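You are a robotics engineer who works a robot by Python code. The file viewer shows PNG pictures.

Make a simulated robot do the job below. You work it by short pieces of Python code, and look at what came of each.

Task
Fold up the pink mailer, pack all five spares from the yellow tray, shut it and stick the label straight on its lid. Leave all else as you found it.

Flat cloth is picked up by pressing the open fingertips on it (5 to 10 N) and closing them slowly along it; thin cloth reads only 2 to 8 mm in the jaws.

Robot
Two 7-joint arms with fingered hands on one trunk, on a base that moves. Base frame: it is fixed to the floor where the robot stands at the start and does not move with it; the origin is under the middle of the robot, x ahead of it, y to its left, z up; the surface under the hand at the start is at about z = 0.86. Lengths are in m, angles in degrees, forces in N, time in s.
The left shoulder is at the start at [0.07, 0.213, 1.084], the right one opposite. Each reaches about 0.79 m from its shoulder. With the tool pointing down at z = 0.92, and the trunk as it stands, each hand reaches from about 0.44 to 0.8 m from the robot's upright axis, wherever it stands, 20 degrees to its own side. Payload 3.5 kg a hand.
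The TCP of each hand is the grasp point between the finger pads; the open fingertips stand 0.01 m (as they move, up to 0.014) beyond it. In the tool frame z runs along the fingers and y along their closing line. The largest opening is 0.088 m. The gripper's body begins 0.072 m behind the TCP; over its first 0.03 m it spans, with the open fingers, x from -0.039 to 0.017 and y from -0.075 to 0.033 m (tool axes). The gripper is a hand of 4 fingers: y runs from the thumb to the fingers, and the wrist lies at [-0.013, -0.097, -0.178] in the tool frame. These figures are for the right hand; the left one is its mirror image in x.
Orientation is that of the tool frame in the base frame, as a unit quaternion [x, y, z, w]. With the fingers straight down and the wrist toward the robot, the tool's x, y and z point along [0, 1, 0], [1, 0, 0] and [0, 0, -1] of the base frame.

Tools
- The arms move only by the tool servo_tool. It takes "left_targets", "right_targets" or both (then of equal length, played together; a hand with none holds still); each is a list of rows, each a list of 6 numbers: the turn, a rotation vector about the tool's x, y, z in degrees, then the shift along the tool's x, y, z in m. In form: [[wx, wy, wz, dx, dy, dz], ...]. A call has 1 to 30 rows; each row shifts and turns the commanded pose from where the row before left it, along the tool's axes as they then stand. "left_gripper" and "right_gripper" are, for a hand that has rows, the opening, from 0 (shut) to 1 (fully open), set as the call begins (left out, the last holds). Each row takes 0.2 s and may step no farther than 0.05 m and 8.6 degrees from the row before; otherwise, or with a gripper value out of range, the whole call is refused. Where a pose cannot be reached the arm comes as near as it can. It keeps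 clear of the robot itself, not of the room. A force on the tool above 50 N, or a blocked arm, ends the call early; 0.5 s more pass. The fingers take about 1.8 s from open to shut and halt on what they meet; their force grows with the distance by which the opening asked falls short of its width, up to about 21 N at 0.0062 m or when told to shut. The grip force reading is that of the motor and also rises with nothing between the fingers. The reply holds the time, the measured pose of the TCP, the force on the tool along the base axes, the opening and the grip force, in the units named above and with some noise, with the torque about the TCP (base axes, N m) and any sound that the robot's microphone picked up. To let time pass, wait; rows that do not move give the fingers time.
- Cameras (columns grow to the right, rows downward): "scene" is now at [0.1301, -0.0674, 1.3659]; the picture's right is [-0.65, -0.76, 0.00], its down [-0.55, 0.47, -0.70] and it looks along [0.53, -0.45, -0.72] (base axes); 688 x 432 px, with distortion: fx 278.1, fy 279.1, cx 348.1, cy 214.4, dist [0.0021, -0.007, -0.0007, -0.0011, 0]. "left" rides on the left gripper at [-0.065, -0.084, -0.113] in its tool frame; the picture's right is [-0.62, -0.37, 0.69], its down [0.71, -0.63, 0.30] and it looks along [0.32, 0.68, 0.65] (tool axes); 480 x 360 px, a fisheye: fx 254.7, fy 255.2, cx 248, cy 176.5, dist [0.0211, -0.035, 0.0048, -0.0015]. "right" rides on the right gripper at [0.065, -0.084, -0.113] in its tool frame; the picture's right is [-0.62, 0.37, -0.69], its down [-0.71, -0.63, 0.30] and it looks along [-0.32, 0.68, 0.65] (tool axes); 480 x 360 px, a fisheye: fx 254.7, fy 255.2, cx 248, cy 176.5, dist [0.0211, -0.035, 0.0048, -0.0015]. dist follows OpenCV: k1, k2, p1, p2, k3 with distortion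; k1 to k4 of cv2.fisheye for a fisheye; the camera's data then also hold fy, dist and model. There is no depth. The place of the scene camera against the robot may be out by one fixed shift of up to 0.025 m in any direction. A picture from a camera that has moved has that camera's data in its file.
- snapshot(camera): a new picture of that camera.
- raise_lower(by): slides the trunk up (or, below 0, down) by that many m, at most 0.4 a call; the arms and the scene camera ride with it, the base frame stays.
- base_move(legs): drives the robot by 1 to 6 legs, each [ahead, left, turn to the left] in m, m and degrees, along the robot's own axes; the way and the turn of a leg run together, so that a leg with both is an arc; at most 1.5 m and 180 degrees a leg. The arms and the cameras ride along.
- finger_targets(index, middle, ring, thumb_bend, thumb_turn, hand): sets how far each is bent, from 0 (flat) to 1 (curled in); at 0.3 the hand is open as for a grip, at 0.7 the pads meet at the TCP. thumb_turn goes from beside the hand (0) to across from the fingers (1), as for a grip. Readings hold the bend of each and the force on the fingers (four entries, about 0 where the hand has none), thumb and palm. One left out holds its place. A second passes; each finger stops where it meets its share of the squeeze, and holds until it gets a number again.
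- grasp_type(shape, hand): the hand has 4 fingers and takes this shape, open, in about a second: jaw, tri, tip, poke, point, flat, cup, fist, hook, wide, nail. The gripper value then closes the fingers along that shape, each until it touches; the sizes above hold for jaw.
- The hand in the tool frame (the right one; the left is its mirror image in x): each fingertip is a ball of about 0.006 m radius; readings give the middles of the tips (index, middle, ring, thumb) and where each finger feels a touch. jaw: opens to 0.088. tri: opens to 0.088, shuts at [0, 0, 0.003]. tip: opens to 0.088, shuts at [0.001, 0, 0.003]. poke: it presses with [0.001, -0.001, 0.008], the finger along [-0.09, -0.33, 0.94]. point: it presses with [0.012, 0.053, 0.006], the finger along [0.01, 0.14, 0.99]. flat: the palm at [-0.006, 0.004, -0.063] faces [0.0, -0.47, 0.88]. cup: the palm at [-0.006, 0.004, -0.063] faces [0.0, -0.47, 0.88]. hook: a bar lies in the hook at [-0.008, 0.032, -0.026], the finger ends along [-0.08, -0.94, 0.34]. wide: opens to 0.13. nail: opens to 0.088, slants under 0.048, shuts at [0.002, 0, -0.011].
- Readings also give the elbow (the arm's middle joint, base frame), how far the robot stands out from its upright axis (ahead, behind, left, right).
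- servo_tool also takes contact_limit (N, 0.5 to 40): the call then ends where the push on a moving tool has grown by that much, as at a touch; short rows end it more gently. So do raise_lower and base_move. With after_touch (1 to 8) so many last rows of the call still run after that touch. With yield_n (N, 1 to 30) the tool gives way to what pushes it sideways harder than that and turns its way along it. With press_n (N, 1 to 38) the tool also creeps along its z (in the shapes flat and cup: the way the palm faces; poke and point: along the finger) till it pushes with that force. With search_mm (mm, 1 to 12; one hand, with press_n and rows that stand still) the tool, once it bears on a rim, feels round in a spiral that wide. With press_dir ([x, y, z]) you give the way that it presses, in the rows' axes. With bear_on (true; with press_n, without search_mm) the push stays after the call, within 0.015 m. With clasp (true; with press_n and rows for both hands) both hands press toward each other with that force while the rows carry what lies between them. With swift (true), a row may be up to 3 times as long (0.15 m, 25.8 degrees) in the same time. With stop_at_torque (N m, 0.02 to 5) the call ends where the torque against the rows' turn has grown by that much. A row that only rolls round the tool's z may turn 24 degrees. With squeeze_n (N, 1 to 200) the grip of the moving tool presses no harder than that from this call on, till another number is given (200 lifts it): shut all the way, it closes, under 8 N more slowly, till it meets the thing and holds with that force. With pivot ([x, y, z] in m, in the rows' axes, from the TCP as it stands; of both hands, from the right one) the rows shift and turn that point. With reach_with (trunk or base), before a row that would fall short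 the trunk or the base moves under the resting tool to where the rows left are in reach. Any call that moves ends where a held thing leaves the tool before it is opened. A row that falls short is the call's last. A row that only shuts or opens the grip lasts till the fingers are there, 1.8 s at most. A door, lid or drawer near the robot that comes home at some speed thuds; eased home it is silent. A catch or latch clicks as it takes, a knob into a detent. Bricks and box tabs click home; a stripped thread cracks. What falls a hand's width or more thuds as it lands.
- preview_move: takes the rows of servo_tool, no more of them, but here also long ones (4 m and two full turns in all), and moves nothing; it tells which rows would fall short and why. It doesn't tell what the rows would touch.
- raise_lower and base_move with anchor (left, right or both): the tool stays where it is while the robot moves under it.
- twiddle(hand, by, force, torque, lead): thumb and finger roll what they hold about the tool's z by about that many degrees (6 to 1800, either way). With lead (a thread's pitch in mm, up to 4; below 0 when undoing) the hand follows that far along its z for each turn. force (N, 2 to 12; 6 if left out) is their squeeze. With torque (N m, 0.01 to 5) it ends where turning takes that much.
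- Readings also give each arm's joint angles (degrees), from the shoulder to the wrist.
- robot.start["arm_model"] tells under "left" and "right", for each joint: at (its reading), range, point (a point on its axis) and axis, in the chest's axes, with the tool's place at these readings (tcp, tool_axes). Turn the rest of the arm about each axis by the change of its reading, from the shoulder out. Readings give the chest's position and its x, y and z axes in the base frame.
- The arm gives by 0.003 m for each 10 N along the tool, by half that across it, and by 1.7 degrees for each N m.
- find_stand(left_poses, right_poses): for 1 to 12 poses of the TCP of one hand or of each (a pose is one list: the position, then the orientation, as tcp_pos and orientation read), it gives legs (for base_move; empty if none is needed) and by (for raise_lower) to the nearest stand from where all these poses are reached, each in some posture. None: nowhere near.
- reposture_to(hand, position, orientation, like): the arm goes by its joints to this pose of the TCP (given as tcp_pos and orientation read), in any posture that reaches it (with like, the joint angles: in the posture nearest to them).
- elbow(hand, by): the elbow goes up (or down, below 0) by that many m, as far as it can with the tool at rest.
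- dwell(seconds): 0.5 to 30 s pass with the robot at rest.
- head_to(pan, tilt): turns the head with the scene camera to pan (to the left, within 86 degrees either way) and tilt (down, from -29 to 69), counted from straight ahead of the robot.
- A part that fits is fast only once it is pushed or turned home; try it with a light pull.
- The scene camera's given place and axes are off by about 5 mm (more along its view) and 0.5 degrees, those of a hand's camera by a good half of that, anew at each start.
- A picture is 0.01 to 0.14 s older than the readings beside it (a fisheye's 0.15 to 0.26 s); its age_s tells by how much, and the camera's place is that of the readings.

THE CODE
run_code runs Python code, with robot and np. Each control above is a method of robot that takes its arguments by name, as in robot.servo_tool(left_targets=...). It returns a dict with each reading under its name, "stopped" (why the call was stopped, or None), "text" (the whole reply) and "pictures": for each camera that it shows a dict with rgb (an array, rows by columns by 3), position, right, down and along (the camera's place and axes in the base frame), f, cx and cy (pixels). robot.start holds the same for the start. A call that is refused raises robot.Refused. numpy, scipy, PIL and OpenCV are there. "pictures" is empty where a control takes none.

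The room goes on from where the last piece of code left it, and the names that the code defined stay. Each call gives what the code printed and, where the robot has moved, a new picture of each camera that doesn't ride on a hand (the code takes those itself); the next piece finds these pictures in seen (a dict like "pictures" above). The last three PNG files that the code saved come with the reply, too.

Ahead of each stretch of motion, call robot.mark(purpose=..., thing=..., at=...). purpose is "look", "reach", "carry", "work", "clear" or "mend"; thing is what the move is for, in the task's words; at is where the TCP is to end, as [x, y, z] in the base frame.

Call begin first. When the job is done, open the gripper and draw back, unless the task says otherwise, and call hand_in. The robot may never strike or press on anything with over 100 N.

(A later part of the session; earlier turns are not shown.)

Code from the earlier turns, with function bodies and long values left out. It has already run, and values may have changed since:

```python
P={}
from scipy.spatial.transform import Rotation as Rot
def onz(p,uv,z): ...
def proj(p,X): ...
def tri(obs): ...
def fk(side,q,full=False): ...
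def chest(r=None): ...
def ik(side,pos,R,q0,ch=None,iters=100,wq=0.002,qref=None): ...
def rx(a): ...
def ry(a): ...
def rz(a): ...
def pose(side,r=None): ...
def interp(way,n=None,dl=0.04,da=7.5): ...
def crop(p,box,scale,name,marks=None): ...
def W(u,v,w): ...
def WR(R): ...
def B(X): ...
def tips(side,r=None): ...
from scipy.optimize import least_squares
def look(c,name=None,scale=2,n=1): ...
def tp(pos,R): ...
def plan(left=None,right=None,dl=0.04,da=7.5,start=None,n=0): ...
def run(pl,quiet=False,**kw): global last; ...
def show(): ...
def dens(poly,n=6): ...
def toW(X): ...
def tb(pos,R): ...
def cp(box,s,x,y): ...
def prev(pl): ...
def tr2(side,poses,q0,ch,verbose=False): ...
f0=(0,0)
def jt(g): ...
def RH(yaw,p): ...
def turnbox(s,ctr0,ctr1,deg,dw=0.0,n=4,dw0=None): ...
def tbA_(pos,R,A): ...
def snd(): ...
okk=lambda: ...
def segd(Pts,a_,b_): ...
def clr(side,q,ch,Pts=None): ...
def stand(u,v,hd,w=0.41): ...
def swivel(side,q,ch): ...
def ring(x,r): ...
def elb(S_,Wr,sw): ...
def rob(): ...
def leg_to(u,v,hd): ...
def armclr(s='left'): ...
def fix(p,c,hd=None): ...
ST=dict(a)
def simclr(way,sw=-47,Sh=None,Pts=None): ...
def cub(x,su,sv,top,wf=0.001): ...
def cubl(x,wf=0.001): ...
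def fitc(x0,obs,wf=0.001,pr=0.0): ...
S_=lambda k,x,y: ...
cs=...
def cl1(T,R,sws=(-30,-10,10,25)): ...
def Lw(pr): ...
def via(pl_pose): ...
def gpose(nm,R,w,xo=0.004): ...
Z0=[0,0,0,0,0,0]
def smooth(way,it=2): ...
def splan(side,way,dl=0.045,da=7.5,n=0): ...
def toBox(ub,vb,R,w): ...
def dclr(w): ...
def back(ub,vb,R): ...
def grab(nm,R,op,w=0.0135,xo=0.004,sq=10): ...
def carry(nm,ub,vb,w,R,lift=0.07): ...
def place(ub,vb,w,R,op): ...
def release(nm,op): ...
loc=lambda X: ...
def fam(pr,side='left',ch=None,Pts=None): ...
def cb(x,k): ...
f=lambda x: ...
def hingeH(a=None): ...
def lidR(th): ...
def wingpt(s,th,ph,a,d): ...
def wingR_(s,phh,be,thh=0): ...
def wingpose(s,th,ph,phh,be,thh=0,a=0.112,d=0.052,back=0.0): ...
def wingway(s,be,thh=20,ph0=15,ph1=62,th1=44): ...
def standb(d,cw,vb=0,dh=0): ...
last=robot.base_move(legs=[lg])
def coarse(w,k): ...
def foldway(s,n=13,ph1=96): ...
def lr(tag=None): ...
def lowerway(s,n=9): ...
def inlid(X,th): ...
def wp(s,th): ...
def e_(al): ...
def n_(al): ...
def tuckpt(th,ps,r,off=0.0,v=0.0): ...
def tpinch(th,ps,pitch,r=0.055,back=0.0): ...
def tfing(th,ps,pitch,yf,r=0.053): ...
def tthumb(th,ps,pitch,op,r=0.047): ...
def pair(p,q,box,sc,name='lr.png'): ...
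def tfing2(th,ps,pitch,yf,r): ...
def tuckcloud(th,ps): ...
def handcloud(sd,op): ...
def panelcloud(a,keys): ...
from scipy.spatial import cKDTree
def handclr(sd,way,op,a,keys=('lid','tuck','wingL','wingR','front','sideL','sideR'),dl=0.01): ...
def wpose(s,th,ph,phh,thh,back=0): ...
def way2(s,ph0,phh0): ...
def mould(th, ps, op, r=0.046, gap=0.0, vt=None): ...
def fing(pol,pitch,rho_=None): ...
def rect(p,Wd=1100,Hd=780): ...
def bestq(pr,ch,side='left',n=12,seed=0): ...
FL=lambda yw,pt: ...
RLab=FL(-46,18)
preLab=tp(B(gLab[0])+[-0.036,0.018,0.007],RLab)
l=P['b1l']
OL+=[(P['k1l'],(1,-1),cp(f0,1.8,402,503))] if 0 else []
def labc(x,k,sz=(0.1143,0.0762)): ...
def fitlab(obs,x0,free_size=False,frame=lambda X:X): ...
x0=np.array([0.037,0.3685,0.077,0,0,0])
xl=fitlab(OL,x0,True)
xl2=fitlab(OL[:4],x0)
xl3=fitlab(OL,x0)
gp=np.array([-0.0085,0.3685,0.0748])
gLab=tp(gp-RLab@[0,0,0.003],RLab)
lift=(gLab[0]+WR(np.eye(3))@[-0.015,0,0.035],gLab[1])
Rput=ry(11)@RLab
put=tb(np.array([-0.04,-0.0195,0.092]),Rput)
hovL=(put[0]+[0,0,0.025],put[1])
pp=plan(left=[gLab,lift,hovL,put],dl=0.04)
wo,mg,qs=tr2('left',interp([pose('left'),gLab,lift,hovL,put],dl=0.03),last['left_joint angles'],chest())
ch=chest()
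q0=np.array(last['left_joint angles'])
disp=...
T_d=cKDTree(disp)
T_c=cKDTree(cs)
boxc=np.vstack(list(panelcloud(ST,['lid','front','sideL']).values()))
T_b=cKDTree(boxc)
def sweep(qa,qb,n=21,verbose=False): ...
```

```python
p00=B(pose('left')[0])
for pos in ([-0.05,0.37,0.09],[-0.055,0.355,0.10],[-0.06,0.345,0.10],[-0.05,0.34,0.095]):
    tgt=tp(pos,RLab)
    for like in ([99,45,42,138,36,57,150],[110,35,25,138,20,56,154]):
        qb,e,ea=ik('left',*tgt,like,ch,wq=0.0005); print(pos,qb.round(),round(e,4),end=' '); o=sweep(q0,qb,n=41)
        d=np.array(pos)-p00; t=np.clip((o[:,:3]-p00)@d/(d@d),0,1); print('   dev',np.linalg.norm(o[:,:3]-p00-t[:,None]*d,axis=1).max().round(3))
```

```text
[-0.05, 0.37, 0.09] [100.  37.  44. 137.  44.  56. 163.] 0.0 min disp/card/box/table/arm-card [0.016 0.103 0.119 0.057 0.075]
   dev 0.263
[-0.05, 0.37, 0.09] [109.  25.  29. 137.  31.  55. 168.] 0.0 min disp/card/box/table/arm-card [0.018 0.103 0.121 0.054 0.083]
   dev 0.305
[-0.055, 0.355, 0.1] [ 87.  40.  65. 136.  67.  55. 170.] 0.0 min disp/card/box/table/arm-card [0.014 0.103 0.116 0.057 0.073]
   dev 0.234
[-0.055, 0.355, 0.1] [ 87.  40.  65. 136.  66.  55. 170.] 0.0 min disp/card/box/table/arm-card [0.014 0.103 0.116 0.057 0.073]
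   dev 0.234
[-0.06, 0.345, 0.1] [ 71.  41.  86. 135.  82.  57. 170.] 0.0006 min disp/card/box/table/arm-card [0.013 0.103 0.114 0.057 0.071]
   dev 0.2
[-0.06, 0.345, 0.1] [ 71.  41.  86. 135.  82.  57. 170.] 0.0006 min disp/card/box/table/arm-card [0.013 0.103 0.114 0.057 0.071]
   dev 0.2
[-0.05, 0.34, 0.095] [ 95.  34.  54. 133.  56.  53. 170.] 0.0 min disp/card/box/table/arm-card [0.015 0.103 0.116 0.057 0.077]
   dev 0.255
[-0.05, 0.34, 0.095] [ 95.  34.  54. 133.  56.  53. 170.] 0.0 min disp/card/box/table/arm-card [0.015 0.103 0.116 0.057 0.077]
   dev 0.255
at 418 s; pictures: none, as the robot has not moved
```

```python
for st_ in ([-0.064,0.38,0.09],[-0.06,0.375,0.10]):
    s_=tp(st_,RLab); qa,e,ea=ik('left',*s_,q0,ch,wq=0.0005); print('start',st_,qa.round(),round(e,4)); prev(plan(left=[s_]))
    for pos,yw in (([-0.052,0.387,0.084],-46),([-0.055,0.385,0.084],-48)):
        for like in ([54,57,98,137,64,60,140],[68,57,82,138,58,58,142],[79,57,70,139,54,57,147]):
            qb,e,ea=ik('left',*tp(pos,FL(yw,18)),like,ch,wq=0.0005); print(pos,qb.round(),round(e,4),end=' '); o=sweep(qa,qb,n=41)
            d=np.array(pos)-st_; t=np.clip((o[:,:3]-st_)@d/(d@d),0,1); print('   dev',np.linalg.norm(o[:,:3]-st_-t[:,None]*d,axis=1).max().round(3))
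```

```text
start [-0.064, 0.38, 0.09] [  0.  35. 128. 139. -65.  84. -15.] 0.0
1 rows: ['every row is in reach']
[-0.052, 0.387, 0.084] [ 55.  55.  98. 138.  67.  61. 144.] 0.0 min disp/card/box/table/arm-card [0.028 0.108 0.129 0.054 0.077]
   dev 0.122
[-0.052, 0.387, 0.084] [ 68.  55.  82. 138.  60.  60. 147.] 0.0 min disp/card/box/table/arm-card [0.028 0.108 0.131 0.054 0.074]
   dev 0.136
[-0.052, 0.387, 0.084] [ 77.  53.  69. 138.  54.  60. 148.] 0.0 min disp/card/box/table/arm-card [0.028 0.108 0.133 0.054 0.073]
   dev 0.149
[-0.055, 0.385, 0.084] [ 54.  57.  98. 138.  63.  60. 138.] 0.0 min disp/card/box/table/arm-card [0.03  0.108 0.129 0.054 0.079]
   dev 0.119
[-0.055, 0.385, 0.084] [ 67.  56.  82. 138.  56.  60. 140.] 0.0 min disp/card/box/table/arm-card [0.03  0.108 0.131 0.054 0.075]
   dev 0.133
[-0.055, 0.385, 0.084] [ 77.  55.  70. 138.  50.  59. 142.] 0.0 min disp/card/box/table/arm-card [0.03  0.108 0.132 0.054 0.073]
   dev 0.145
start [-0.06, 0.375, 0.1] [  3.  37. 128. 140. -61.  86. -10.] 0.0
1 rows: ['every row is in reach']
[-0.052, 0.387, 0.084] [ 55.  55.  98. 138.  67.  61. 144.] 0.0 min disp/card/box/table/arm-card [0.028 0.108 0.129 0.054 0.077]
   dev 0.11
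[-0.052, 0.387, 0.084] [ 68.  55.  82. 138.  60.  60. 147.] 0.0 min disp/card/box/table/arm-card [0.028 0.108 0.131 0.054 0.074]
   dev 0.124
[-0.052, 0.387, 0.084] [ 77.  53.  69. 138.  54.  60. 148.] 0.0 min disp/card/box/table/arm-card [0.028 0.108 0.133 0.054 0.073]
   dev 0.137
[-0.055, 0.385, 0.084] [ 54.  57.  98. 138.  63.  60. 138.] 0.0 min disp/card/box/table/arm-card [0.03  0.108 0.129 0.054 0.079]
   dev 0.108
[-0.055, 0.385, 0.084] [ 67.  56.  82. 138.  56.  60. 140.] 0.0 min disp/card/box/table/arm-card [0.03  0.108 0.131 0.054 0.076]
   dev 0.121
[-0.055, 0.385, 0.084] [ 77.  55.  70. 138.  50.  59. 142.] 0.0 min disp/card/box/table/arm-card [0.03  0.108 0.132 0.054 0.073]
   dev 0.133
at 418 s; pictures: scene
```

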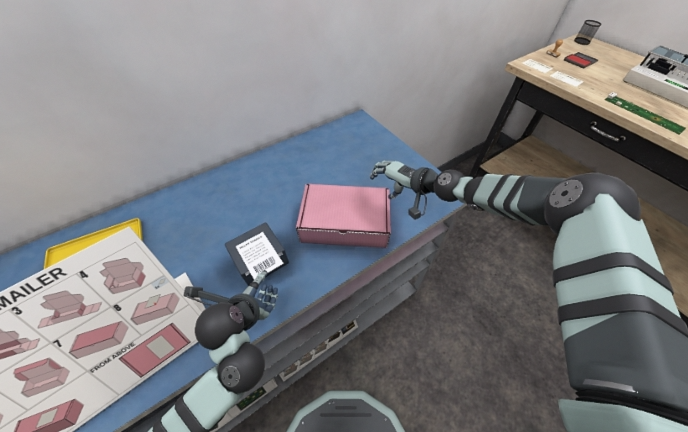

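```python
robot.mark(purpose='mend',thing='label',at=tp([-0.053,0.386,0.085],RLab)[0].tolist())
run(plan(left=[tp([-0.061,0.376,0.099],RLab)]),quiet=True)
print(np.round(last['left_joint angles']))
tgt=tp([-0.053,0.386,0.085],RLab)
qb,e,ea=ik('left',*tgt,[77,54,70,138,53,60,146],ch,wq=0.0005)
o=sweep(np.array(last['left_joint angles']),qb,n=41)
if o[:,3:].min()>0.02:
    last=robot.reposture_to(hand='left',position=tgt[0].tolist(),orientation=Rot.from_matrix(tgt[1]).as_quat().tolist(),like=qb.tolist()); show(); armclr()
l,r,s=lr('b2')
prev(plan(left=[gLab,lift,hovL,put],dl=0.03))
```

```text
[  4.  39. 124. 140. -64.  86.  -9.]
min disp/card/box/table/arm-card [0.028 0.11  0.136 0.055 0.073]
t 422.3 stopped: None
  left tcpB [-0.0524  0.3861  0.0853] F_B [-0.1 -0.2  0.6] w 0.0326 ff [0.0, 0.0, 0.1, 0.0, 0.0, 0.0] q [ 81  51  67 139  56  60 153]
     tips [[-0.0518, 0.3922, 0.0634], [-0.0618, 0.3828, 0.0622], [-0.0736, 0.3752, 0.0642], [-0.0446, 0.3787, 0.107]]
  right tcpB [0.0008 0.003  0.1279] F_B [ 0.7 -0.2  0.4] w 0.0616 ff [0.1, 0.0, 0.0, 0.0, 0.1, 0.1] q [ 98  20  24  65 -33  -4 -58]
     tips [[0.0327, 0.0142, 0.1413], [0.0344, -0.0001, 0.1417], [0.0374, -0.0139, 0.1446], [-0.0299, -0.0024, 0.1083]]
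  ! stops so far: 1, the hardest at 52 N
rob [ -0.483   0.479 -36.303] chest w 0.411 elbow [-0.013  0.66   0.366] swivel -70 clear [0.092 0.102 0.113 0.1  ]
13 rows: ['every row is in reach']
at 422 s; pictures: scene, lr.png
```

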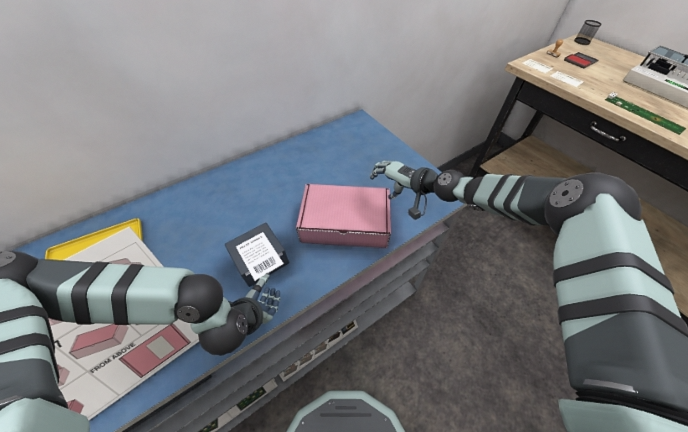

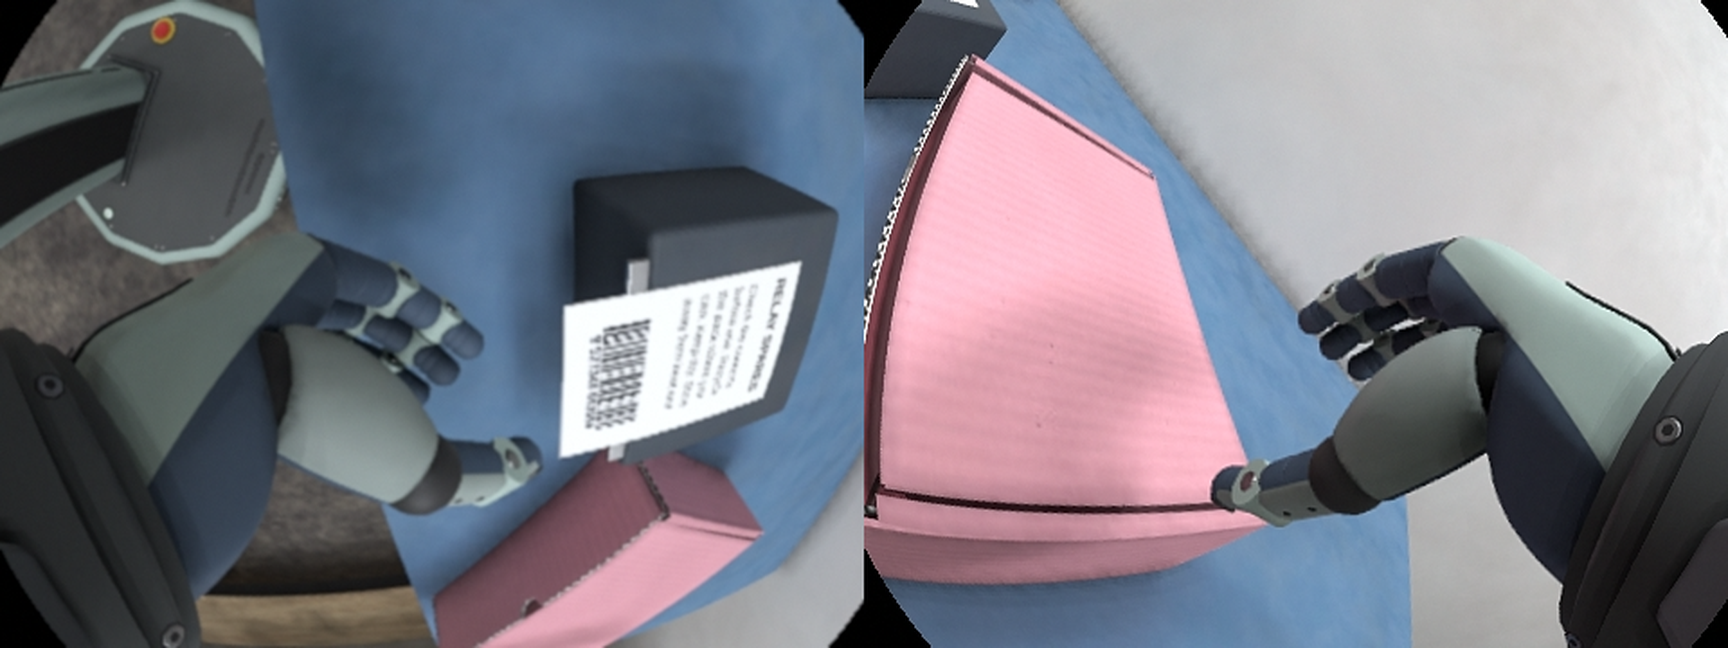

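```python
robot.mark(purpose='reach',thing='label',at=gLab[0].tolist())
pl=plan(left=[gLab],dl=0.014)
if prev(pl): run(pl,quiet=True)
print(B(pose('left')[0]).round(4),B(gLab[0]).round(4),B(tips('left')).round(4).tolist(),last['left_finger forces'])
l=look('left',None,n=2); P['b3l']=l
crop(l,(180,60,480,360),4,'p1.png',[toW(dens(np.array([labc(xl,k,xl[6:8]) for k in [(-1,1),(1,1),(1,-1),(-1,-1)]])))])
```

```text
4 rows: ['every row is in reach']
[-0.0109  0.3707  0.0752] [-0.0105  0.3706  0.0757] [[-0.0103, 0.3768, 0.0533], [-0.0203, 0.3674, 0.0521], [-0.0321, 0.3598, 0.0541], [-0.0031, 0.3633, 0.0969]] [0.0, 0.0, 0.1, 0.0, 0.0, 0.0]
at 424 s; pictures: scene, p1.png
```

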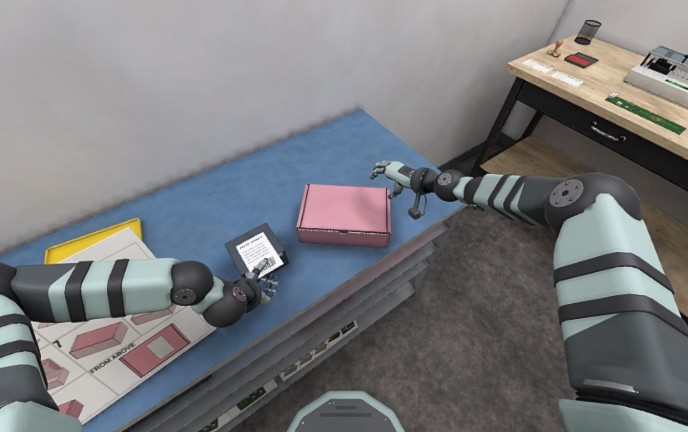

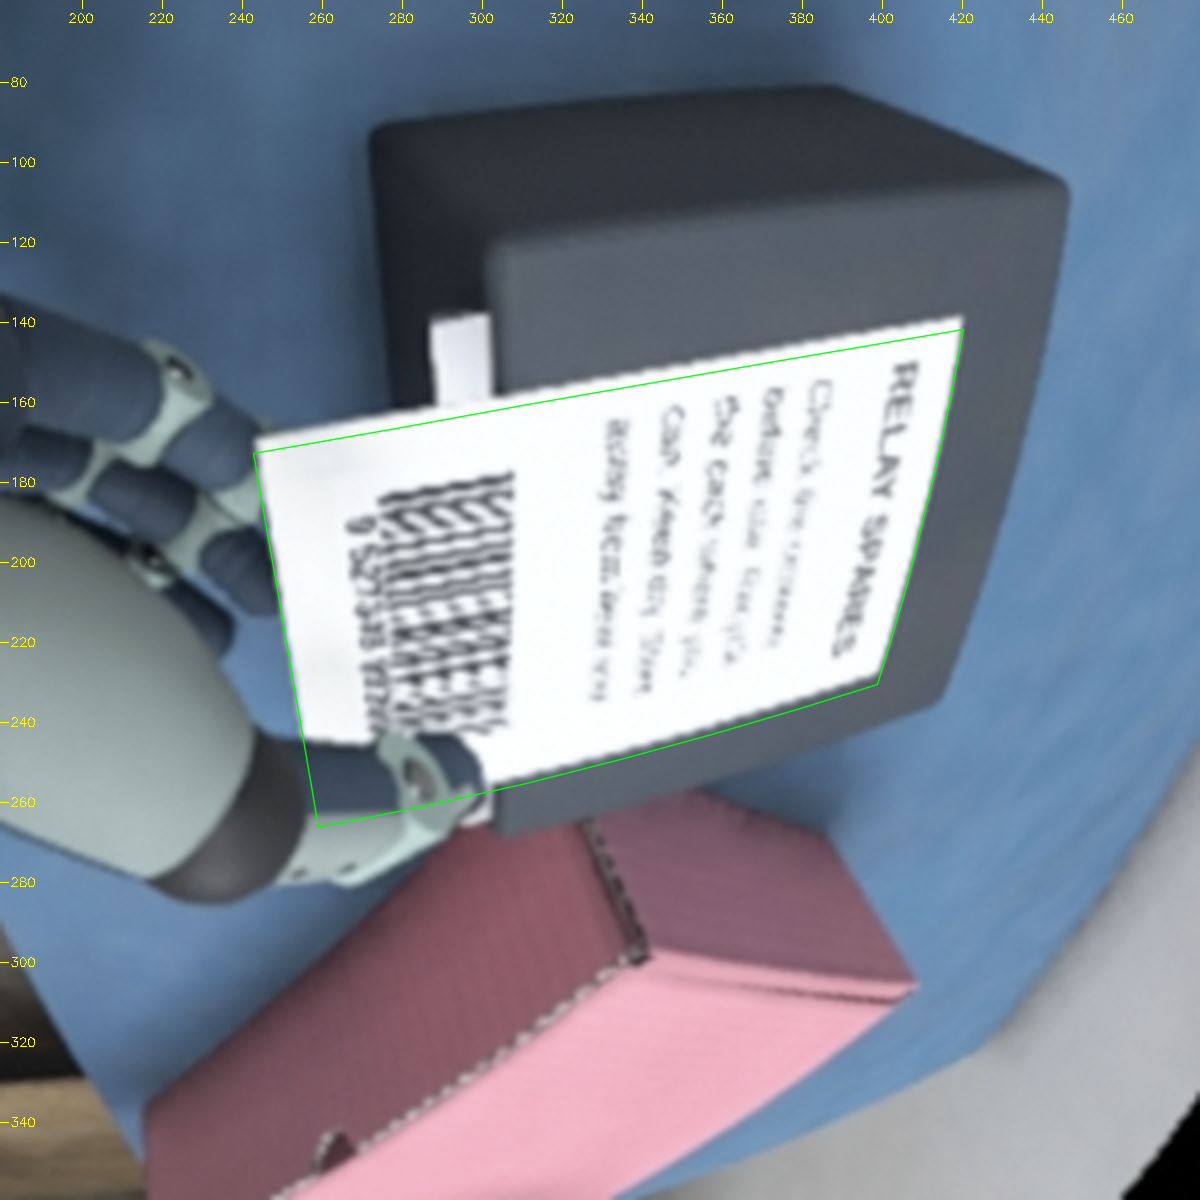

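```python
import inspect
show()
l,r,s=lr('c1')
```

```text
t 423.6 stopped: None
  left tcpB [-0.0109  0.3707  0.0752] F_B [0.2 0.  0.6] w 0.0326 ff [0.0, 0.0, 0.1, 0.0, 0.0, 0.0] q [ 80  56  67 130  43  52 135]
     tips [[-0.0103, 0.3768, 0.0533], [-0.0203, 0.3674, 0.0521], [-0.0321, 0.3598, 0.0541], [-0.0031, 0.3633, 0.0969]]
  right tcpB [-0.      0.0026  0.1277] F_B [ 0.8 -0.7  0.6] w 0.0616 ff [0.0, 0.1, 0.1, 0.0, 0.1, 0.1] q [ 98  20  24  65 -33  -4 -58]
     tips [[0.0319, 0.0138, 0.1411], [0.0336, -0.0005, 0.1415], [0.0366, -0.0144, 0.1444], [-0.0307, -0.0028, 0.1081]]
  ! left joints allow a turn about the tool's z of: [20.0, -110.0]
  ! stops so far: 1, the hardest at 52 N
at 424 s; pictures: lr.png
```

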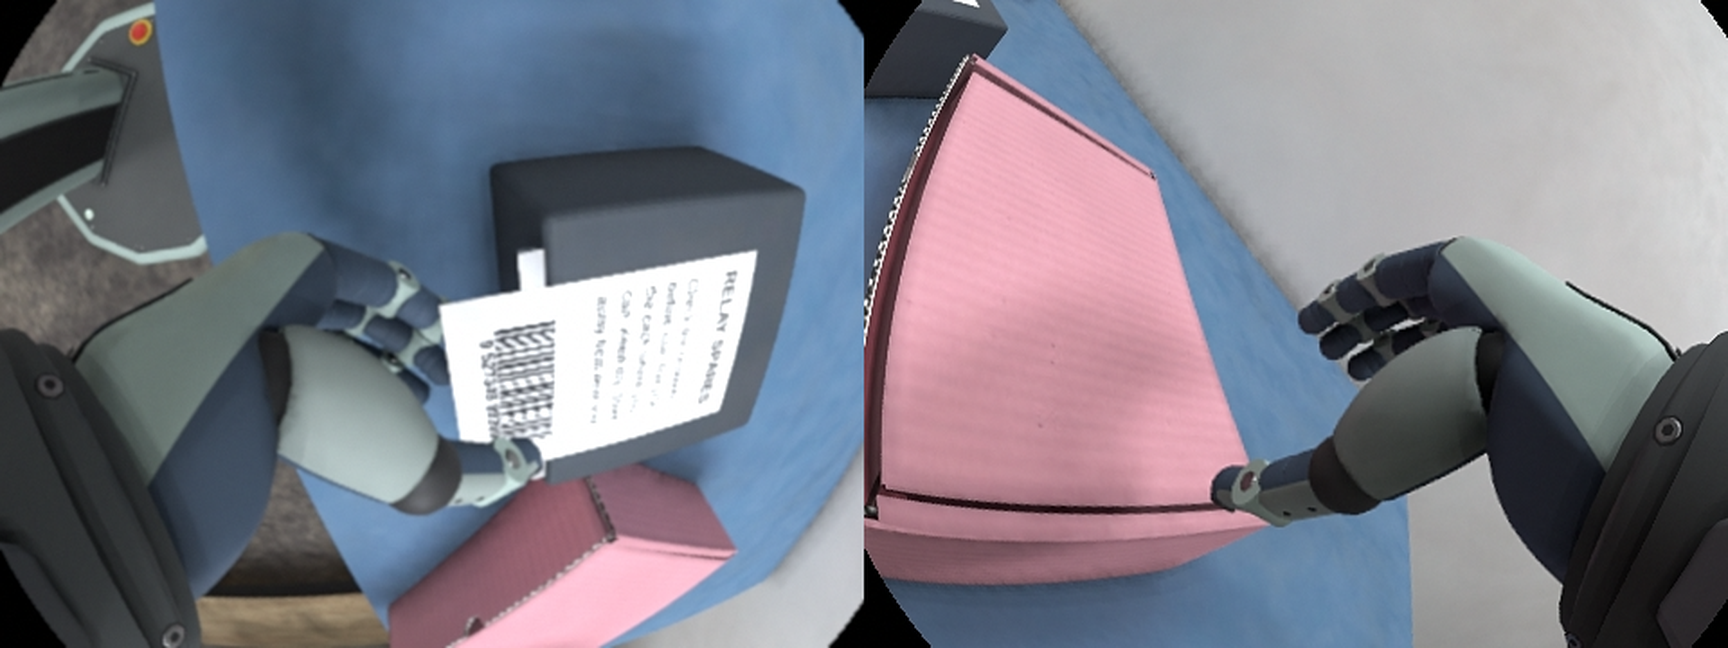

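```python
robot.mark(purpose='reach',thing='label',at=[float(x) for x in gLab[0]])
run(dict(left_targets=[Z0]),left_gripper=0,squeeze_n=8)
print(last['text'])
l,r,s=lr('c2')
```

```text
t 425.8 stopped: None
  left tcpB [-0.01    0.3698  0.0756] F_B [ 2.3 -3.5  0.3] w 0.0002 ff [4.9, 1.3, 0.1, 0.1, 6.0, 0.0] q [ 80  56  67 130  42  53 134]
     tips [[-0.004, 0.3718, 0.0705], [-0.0151, 0.3632, 0.0695], [-0.0261, 0.3539, 0.076], [-0.0067, 0.3673, 0.0795]]
  right tcpB [-0.0001  0.0022  0.1276] F_B [-0.6 -0.  -0.4] w 0.0616 ff [0.0, 0.0, 0.1, 0.0, 0.0, 0.1] q [ 98  20  23  65 -33  -4 -58]
     tips [[0.0318, 0.0134, 0.141], [0.0335, -0.001, 0.1414], [0.0365, -0.0148, 0.1443], [-0.0308, -0.0033, 0.108]]
  ! left joints allow a turn about the tool's z of: [20.0, -110.0]
  ! stops so far: 1, the hardest at 52 N
time: 425.8
left_tcp_pos: [0.5791, -0.1508, 0.9384]
left_orientation: [-0.216, 0.779, -0.567, 0.157]
left_ft_force: [1.4, -3.9, 0.3]
left_mean force: [0.16, -0.43, 0.2]
left_wrist_torque: [-0.03, -0.01, -0.01]
left_width: 0.0002
left_grip_force: 8.2
left_shape: wide
left_bend: [0.7, 0.71, 0.72, 0.71, 1.0]
left_finger forces: [4.9, 1.3, 0.1, 0.1, 6.0, 0.0]
left_fingertips: [[-0.0057, 0.004, 0.0042], [0.0083, 0.0055, 0.003], [0.0226, -0.0004, 0.0], [-0.0006, -0.0049, 0.0027]]
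left_touch: [[-0.006, 0.0015, 0.0027], [0.0085, 0.0002, 0.0021], -, [0.0003, 0.0, 0.003]]
left_joint angles: [80.1, 55.5, 67.3, 130.2, 42.4, 52.6, 134.5]
left_elbow: [0.6479, 0.1539, 1.2258]
right_tcp_pos: [0.5035, -0.5107, 0.9904]
right_orientation: [0.705, 0.669, 0.167, 0.167]
right_ft_force: [-0.6, 0.1, -0.4]
right_mean force: [0.0, -0.04, -0.03]
right_wrist_torque: [0.0, 0.02, 0.02]
right_width: 0.0616
right_grip_force: 0.1
right_shape: jaw
right_bend: [0.43, 0.43, 0.43, 0.41, 0.99]
right_finger forces: [0.0, 0.0, 0.1, 0.0, 0.0, 0.1]
right_fingertips: [[0.0053, 0.0358, 0.0035], [-0.0091, 0.0352, 0.0026], [-0.0232, 0.037, 0.0], [0.0, -0.0367, 0.0032]]
right_joint angles: [98.2, 20.3, 23.4, 65.1, -32.6, -4.4, -58.4]
right_elbow: [0.1382, -0.4036, 1.2884]
left joints allow a turn about the tool's z of: [20.0, -110.0]
trunk travel left (down, up): [-0.837, 0.003]
robot x, y, heading: [0.1442, 0.065, -49.7]
stands out: [0.721, 0.265, 0.51, 0.372]
chest position: [0.1477, 0.0593, 1.2734]
chest axes: [[0.648, -0.7616, -0.0039], [0.7616, 0.648, -0.0001], [0.0026, -0.0029, 1.0]]
head pan, tilt: [0.0, 52.1]
stops so far: 1, the hardest at 52 N
at 426 s; pictures: scene, lr.png
```

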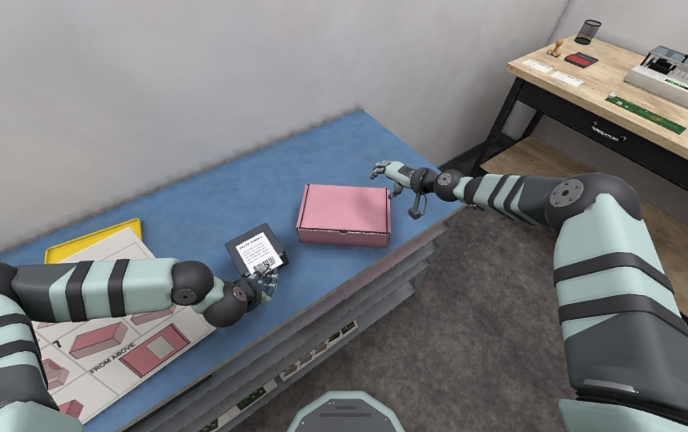

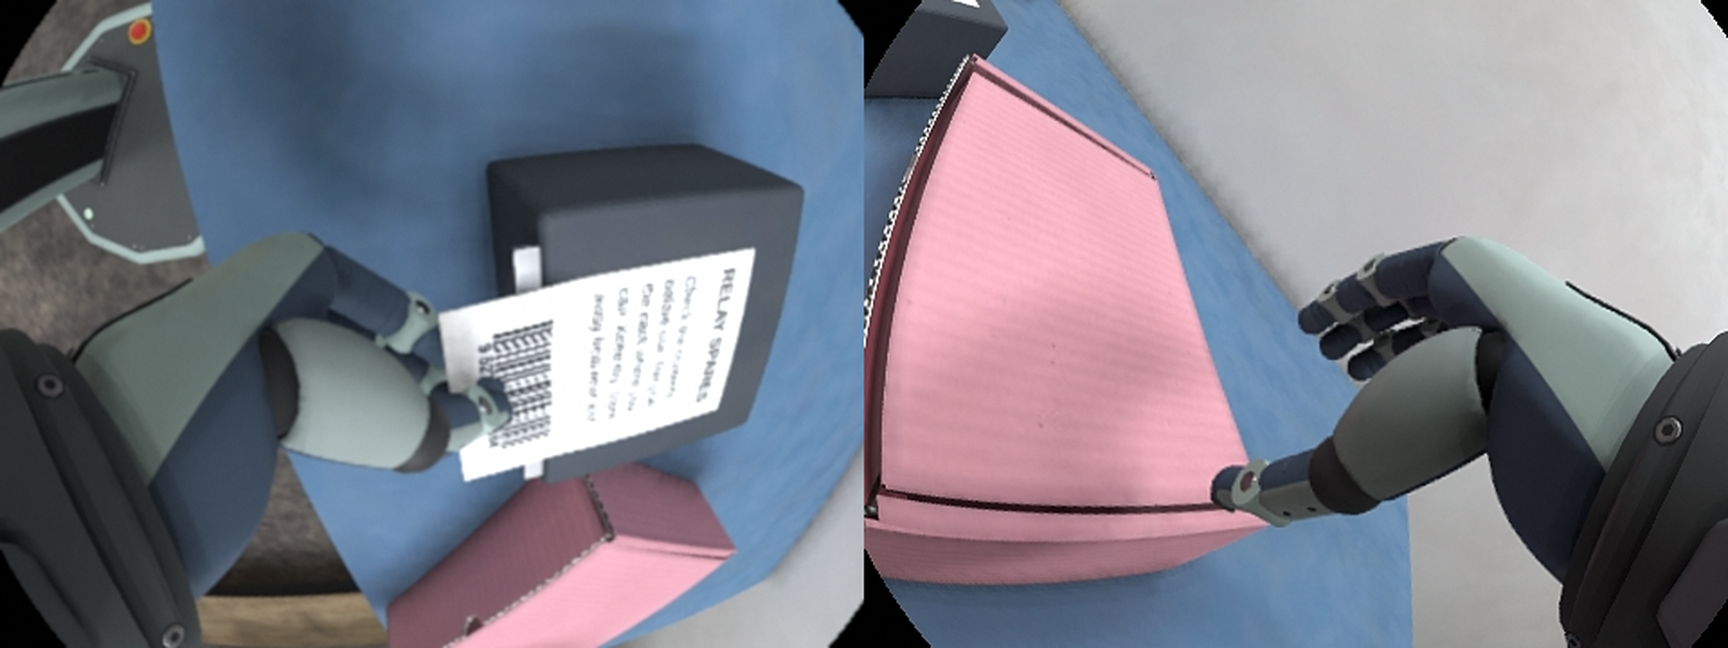

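```python
print(B(lift[0]) if callable(B) else None, gLab[0],lift[0])
robot.mark(purpose='carry',thing='label',at=[float(x) for x in lift[0]])
pl=plan(left=[lift],dl=0.005,start={'left':gLab})
if prev(pl):
    run(pl,contact_limit=9)
    print(last['left_touch'],last['left_ft_force'])
l,r,s=lr('c3')
```

```text
[-0.0255  0.3706  0.1107] [ 0.5788 -0.15    0.9385] [ 0.5642 -0.1465  0.9735]
8 rows: ['every row is in reach']
t 427.8 stopped: None
  left tcpB [-0.0267  0.3724  0.1115] F_B [-0.4  0.7  0.4] w 0.0002 ff [4.8, 2.0, 0.1, 0.0, 6.4, 0.1] q [ 88  51  68 137  60  51 155]
     tips [[-0.021, 0.3754, 0.1067], [-0.0319, 0.3658, 0.1054], [-0.0429, 0.3566, 0.1119], [-0.0235, 0.3699, 0.1154]]
  right tcpB [-0.0003  0.0024  0.1278] F_B [-0.2  0.7  1.5] w 0.0616 ff [0.1, 0.1, 0.0, 0.1, 0.0, 0.1] q [ 98  20  24  65 -33  -4 -58]
     tips [[0.0316, 0.0135, 0.1412], [0.0333, -0.0008, 0.1416], [0.0363, -0.0146, 0.1445], [-0.031, -0.0031, 0.1082]]
  ! left joints allow a turn about the tool's z of: [10.0, -110.0]
  ! stops so far: 1, the hardest at 52 N
[[-0.0061, 0.001, 0.003], [0.0101, -0.0003, 0.0016], None, [-0.0002, -0.0013, 0.0029]] [-0.2, 0.8, 0.4]
at 428 s; pictures: scene, lr.png
```

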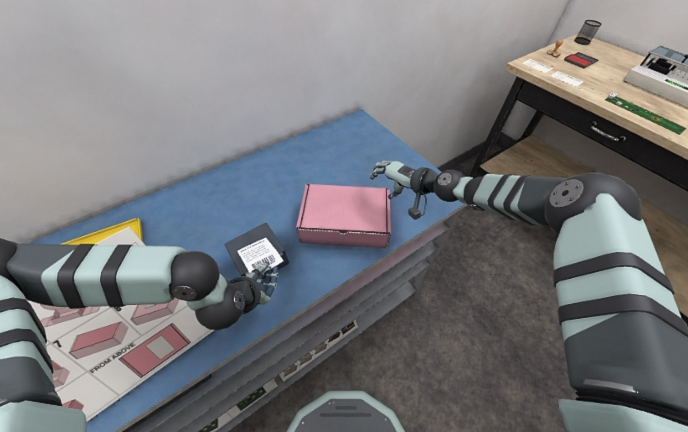

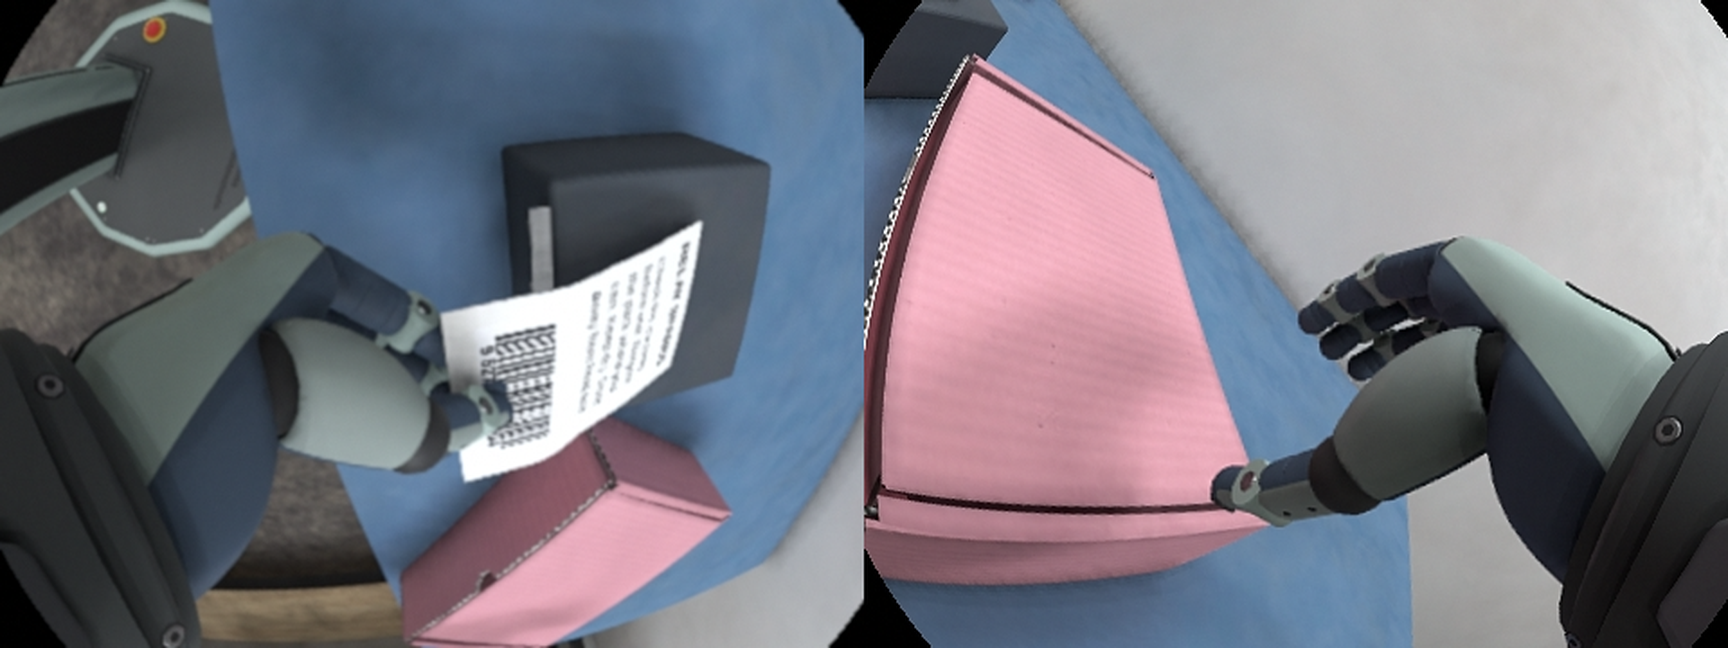

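```python
l=look('left','c3L',n=4); s=look('scene','c3S',n=8)
bxl=(220,100,420,290); bxs=(215,215,300,300)
crop(l,bxl,5,'a.png'); crop(s,bxs,11,'b.png')
```

```text
at 428 s; pictures: c3S.png, a.png, b.png
```

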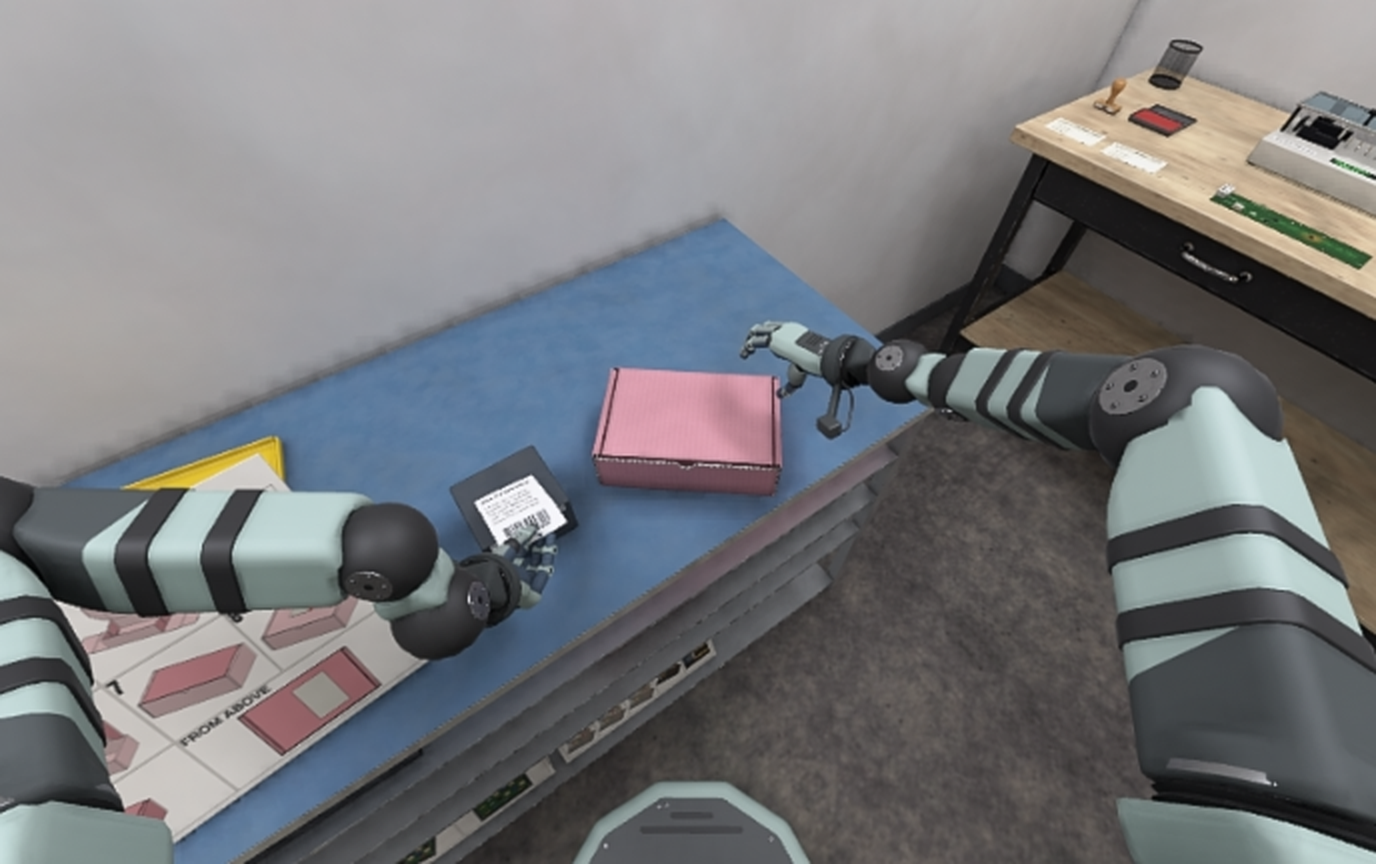

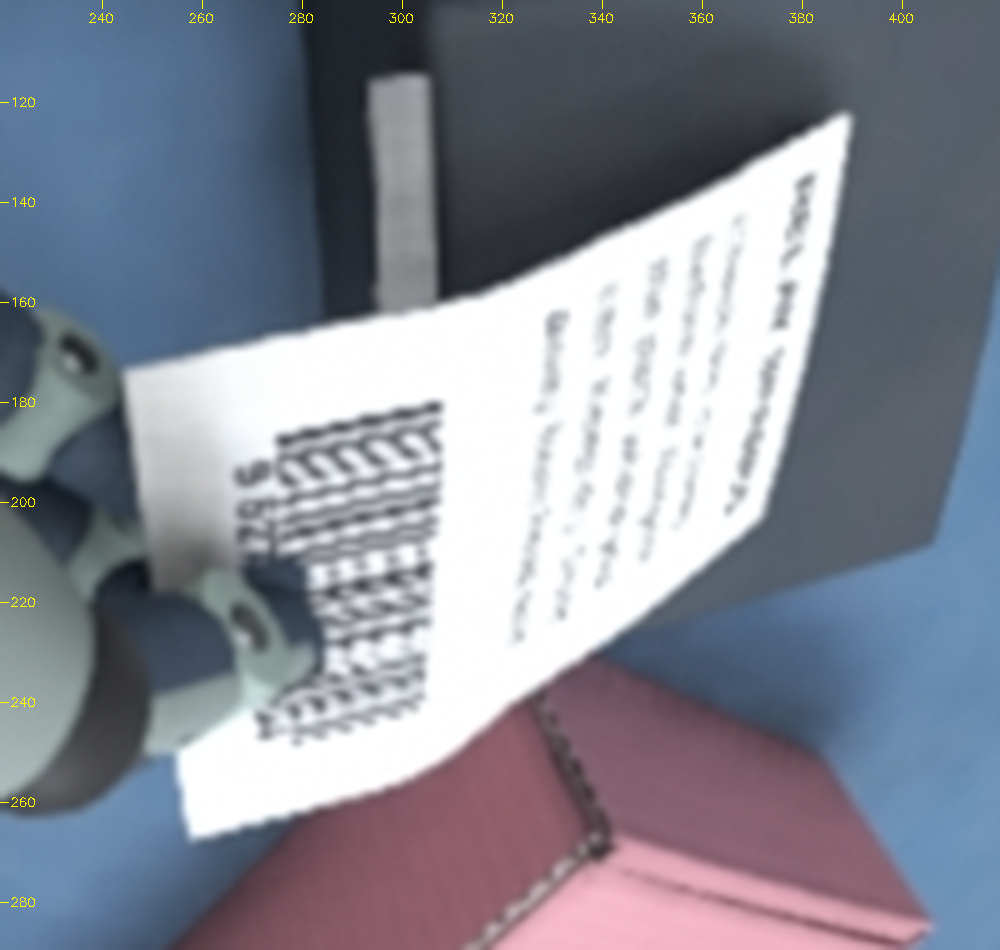

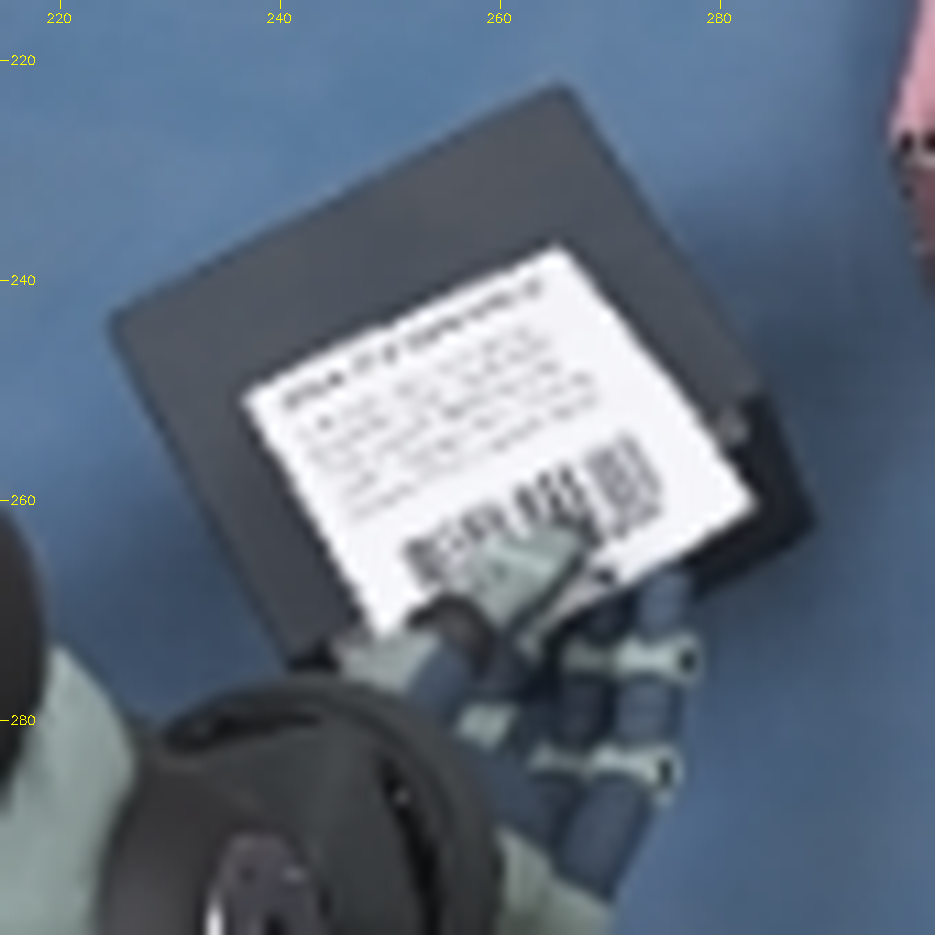

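```python
L=P['c3L']; S=P['c3S']
cl={'FL':cp(bxl,5,851,111),'FR':cp(bxl,5,765,520),'NR':cp(bxl,5,189,839),'NL':cp(bxl,5,123,371),'ML':cp(bxl,5,480,295),'MR':cp(bxl,5,425,770)}
cs_={'FL':cp(bxs,11,240,399),'FR':cp(bxs,11,558,243),'NR':cp(bxs,11,757,508)}
XX={}
for k in cs_:
    X,res=tri([(L,cl[k]),(S,cs_[k])]); XX[k]=X; print(k,B(X),res)
print(np.linalg.norm(XX['FL']-XX['FR']),np.linalg.norm(XX['NR']-XX['FR']))
print(B(onz(L,cl['NL'],XX['NR'][2])[0]))
```

```text
FL [0.071  0.4097 0.086 ] [array([2.7, 0.1]), array([0.4, 0.6])]
FR [0.0722 0.3326 0.0784] [array([2.8, 0.4]), array([0.5, 0.8])]
NR [-0.0367  0.3312  0.1138] [array([1. , 0.5]), array([0. , 0.3])]
0.07748337530257253 0.11454522023460287
[-0.0359  0.4061  0.1138]
at 428 s; pictures: none, as the robot has not moved
```

```python
Rc=rx(-4)@ry(8)@RLab
w1=tp([-0.028,0.368,0.150],rz(-3)@rx(-2)@ry(6)@RLab)
w2=tp([-0.028,0.31,0.165],rz(-14)@Rc)
hv=tb([-0.04,-0.0195,0.15],Rc)
pl,w=splan('left',[w1,w2],dl=0.015)
print(tr2('left',interp(w,dl=0.015)+interp([w2,hv],dl=0.03),last['left_joint angles'],chest(),True)[:2])
if prev(pl):
    robot.mark(purpose='carry',thing='label',at=[float(x) for x in w2[0]])
    run(pl); armclr()
l,r,s=lr('c4')
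```

```text
[ 97  51  60 138  54  46 155] 0 0
   [105  52  55 139  49  40 153] 0 0
   [111  51  51 139  45  35 151] 0 0
   [114  50  49 137  42  31 149] 0 0
   [115  49  48 136  39  28 146] 0 0
   [116  48  48 134  37  25 144] 0 0
   [116  47  48 132  35  22 141] 0 0
   [114  43  50 126  34  18 138] 0 0
   [111  39  53 120  33  15 134] 0 0
   [108  36  56 114  33  10 130] 0 0
   [105  32  58 107  33   6 126] 0 0
   [103  28  61  99  33   2 122] 0 0
   [100  24  63  91  34  -3 117] 0 0
   [ 98  19  65  82  35  -9 112] 0 0
(np.float64(0.06652438923829566), np.float64(4.852813615853762))
7 rows: ['every row is in reach']
t 429.8 stopped: None
  left tcpB [-0.0286  0.3067  0.1644] F_B [ 0.5  0.1 -0.4] w 0.0002 ff [4.6, 2.0, 0.0, 0.0, 6.8, 0.1] q [ 94  54  78 131  54  24 138]
     tips [[-0.023, 0.3079, 0.1587], [-0.036, 0.3014, 0.1595], [-0.0478, 0.2955, 0.1682], [-0.0265, 0.3038, 0.168]]
  right tcpB [-0.0003  0.0028  0.1279] F_B [-0.8  0.1 -0.1] w 0.0616 ff [0.0, 0.1, 0.1, 0.1, 0.0, 0.1] q [ 98  20  23  65 -32  -4 -58]
     tips [[0.0316, 0.014, 0.1413], [0.0333, -0.0004, 0.1417], [0.0363, -0.0142, 0.1446], [-0.0309, -0.0027, 0.1083]]
  ! left joints allow a turn about the tool's z of: [60.0, -90.0]
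  ! stops so far: 1, the hardest at 52 N
rob [ -0.483   0.479 -36.303] chest w 0.409 elbow [-0.012  0.672  0.416] swivel -75 clear [0.129 0.137 0.173 0.125]
at 430 s; pictures: scene, lr.png
```

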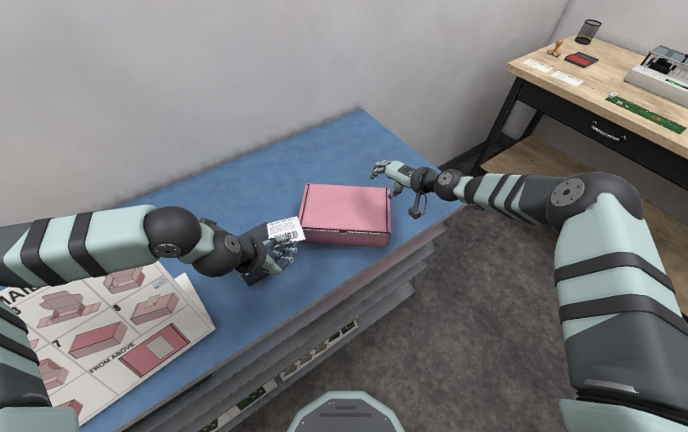

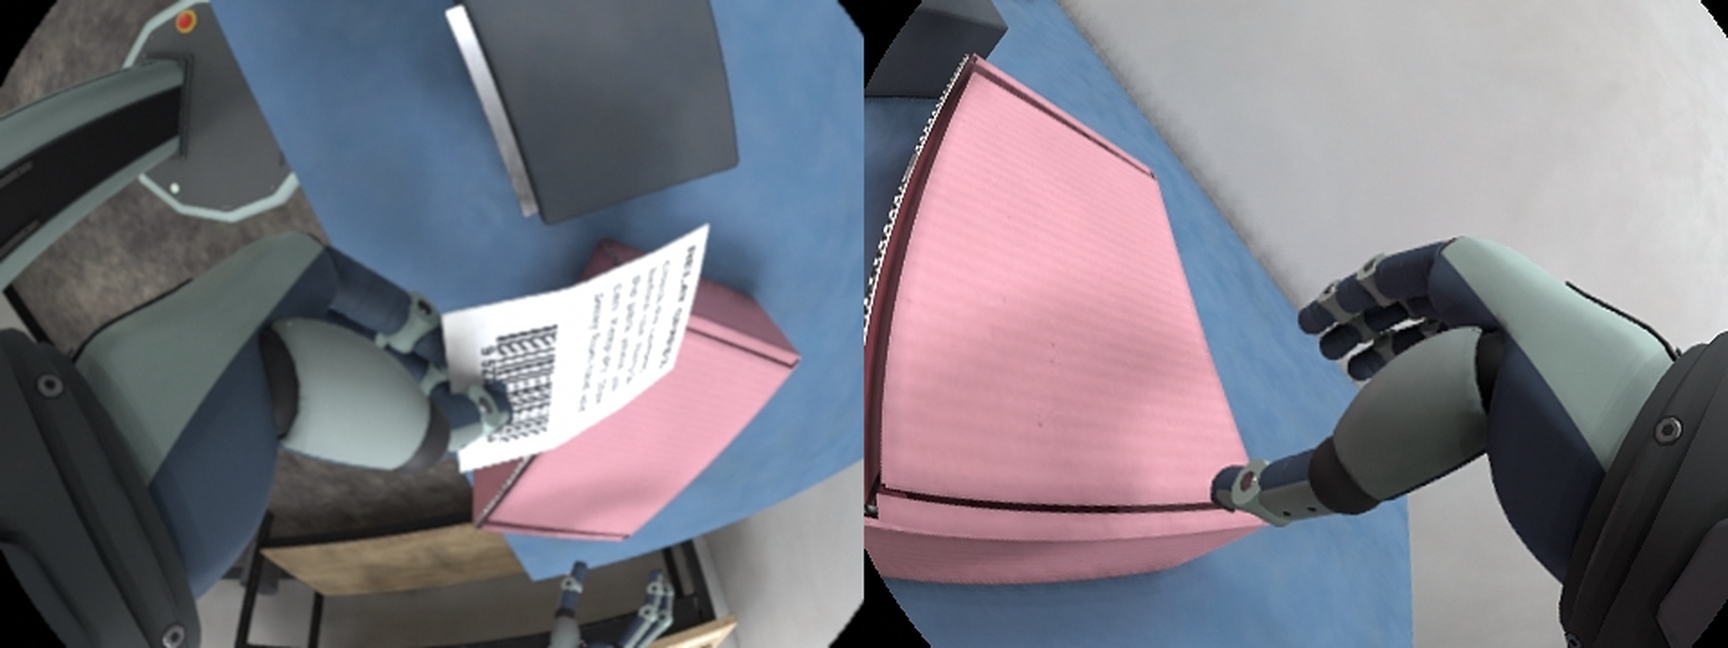

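```python
L=look('left','c4L',n=4); S=look('scene','c4S',n=10); Rr=look('right','c4R',n=4)
bxl=(230,110,460,310); bxs=(255,170,405,260)
crop(L,bxl,6,'a.png'); crop(S,bxs,10,'b.png'); crop(Rr,(0,10,240,330),4,'c.png')
```

```text
at 430 s; pictures: a.png, b.png, c.png
```

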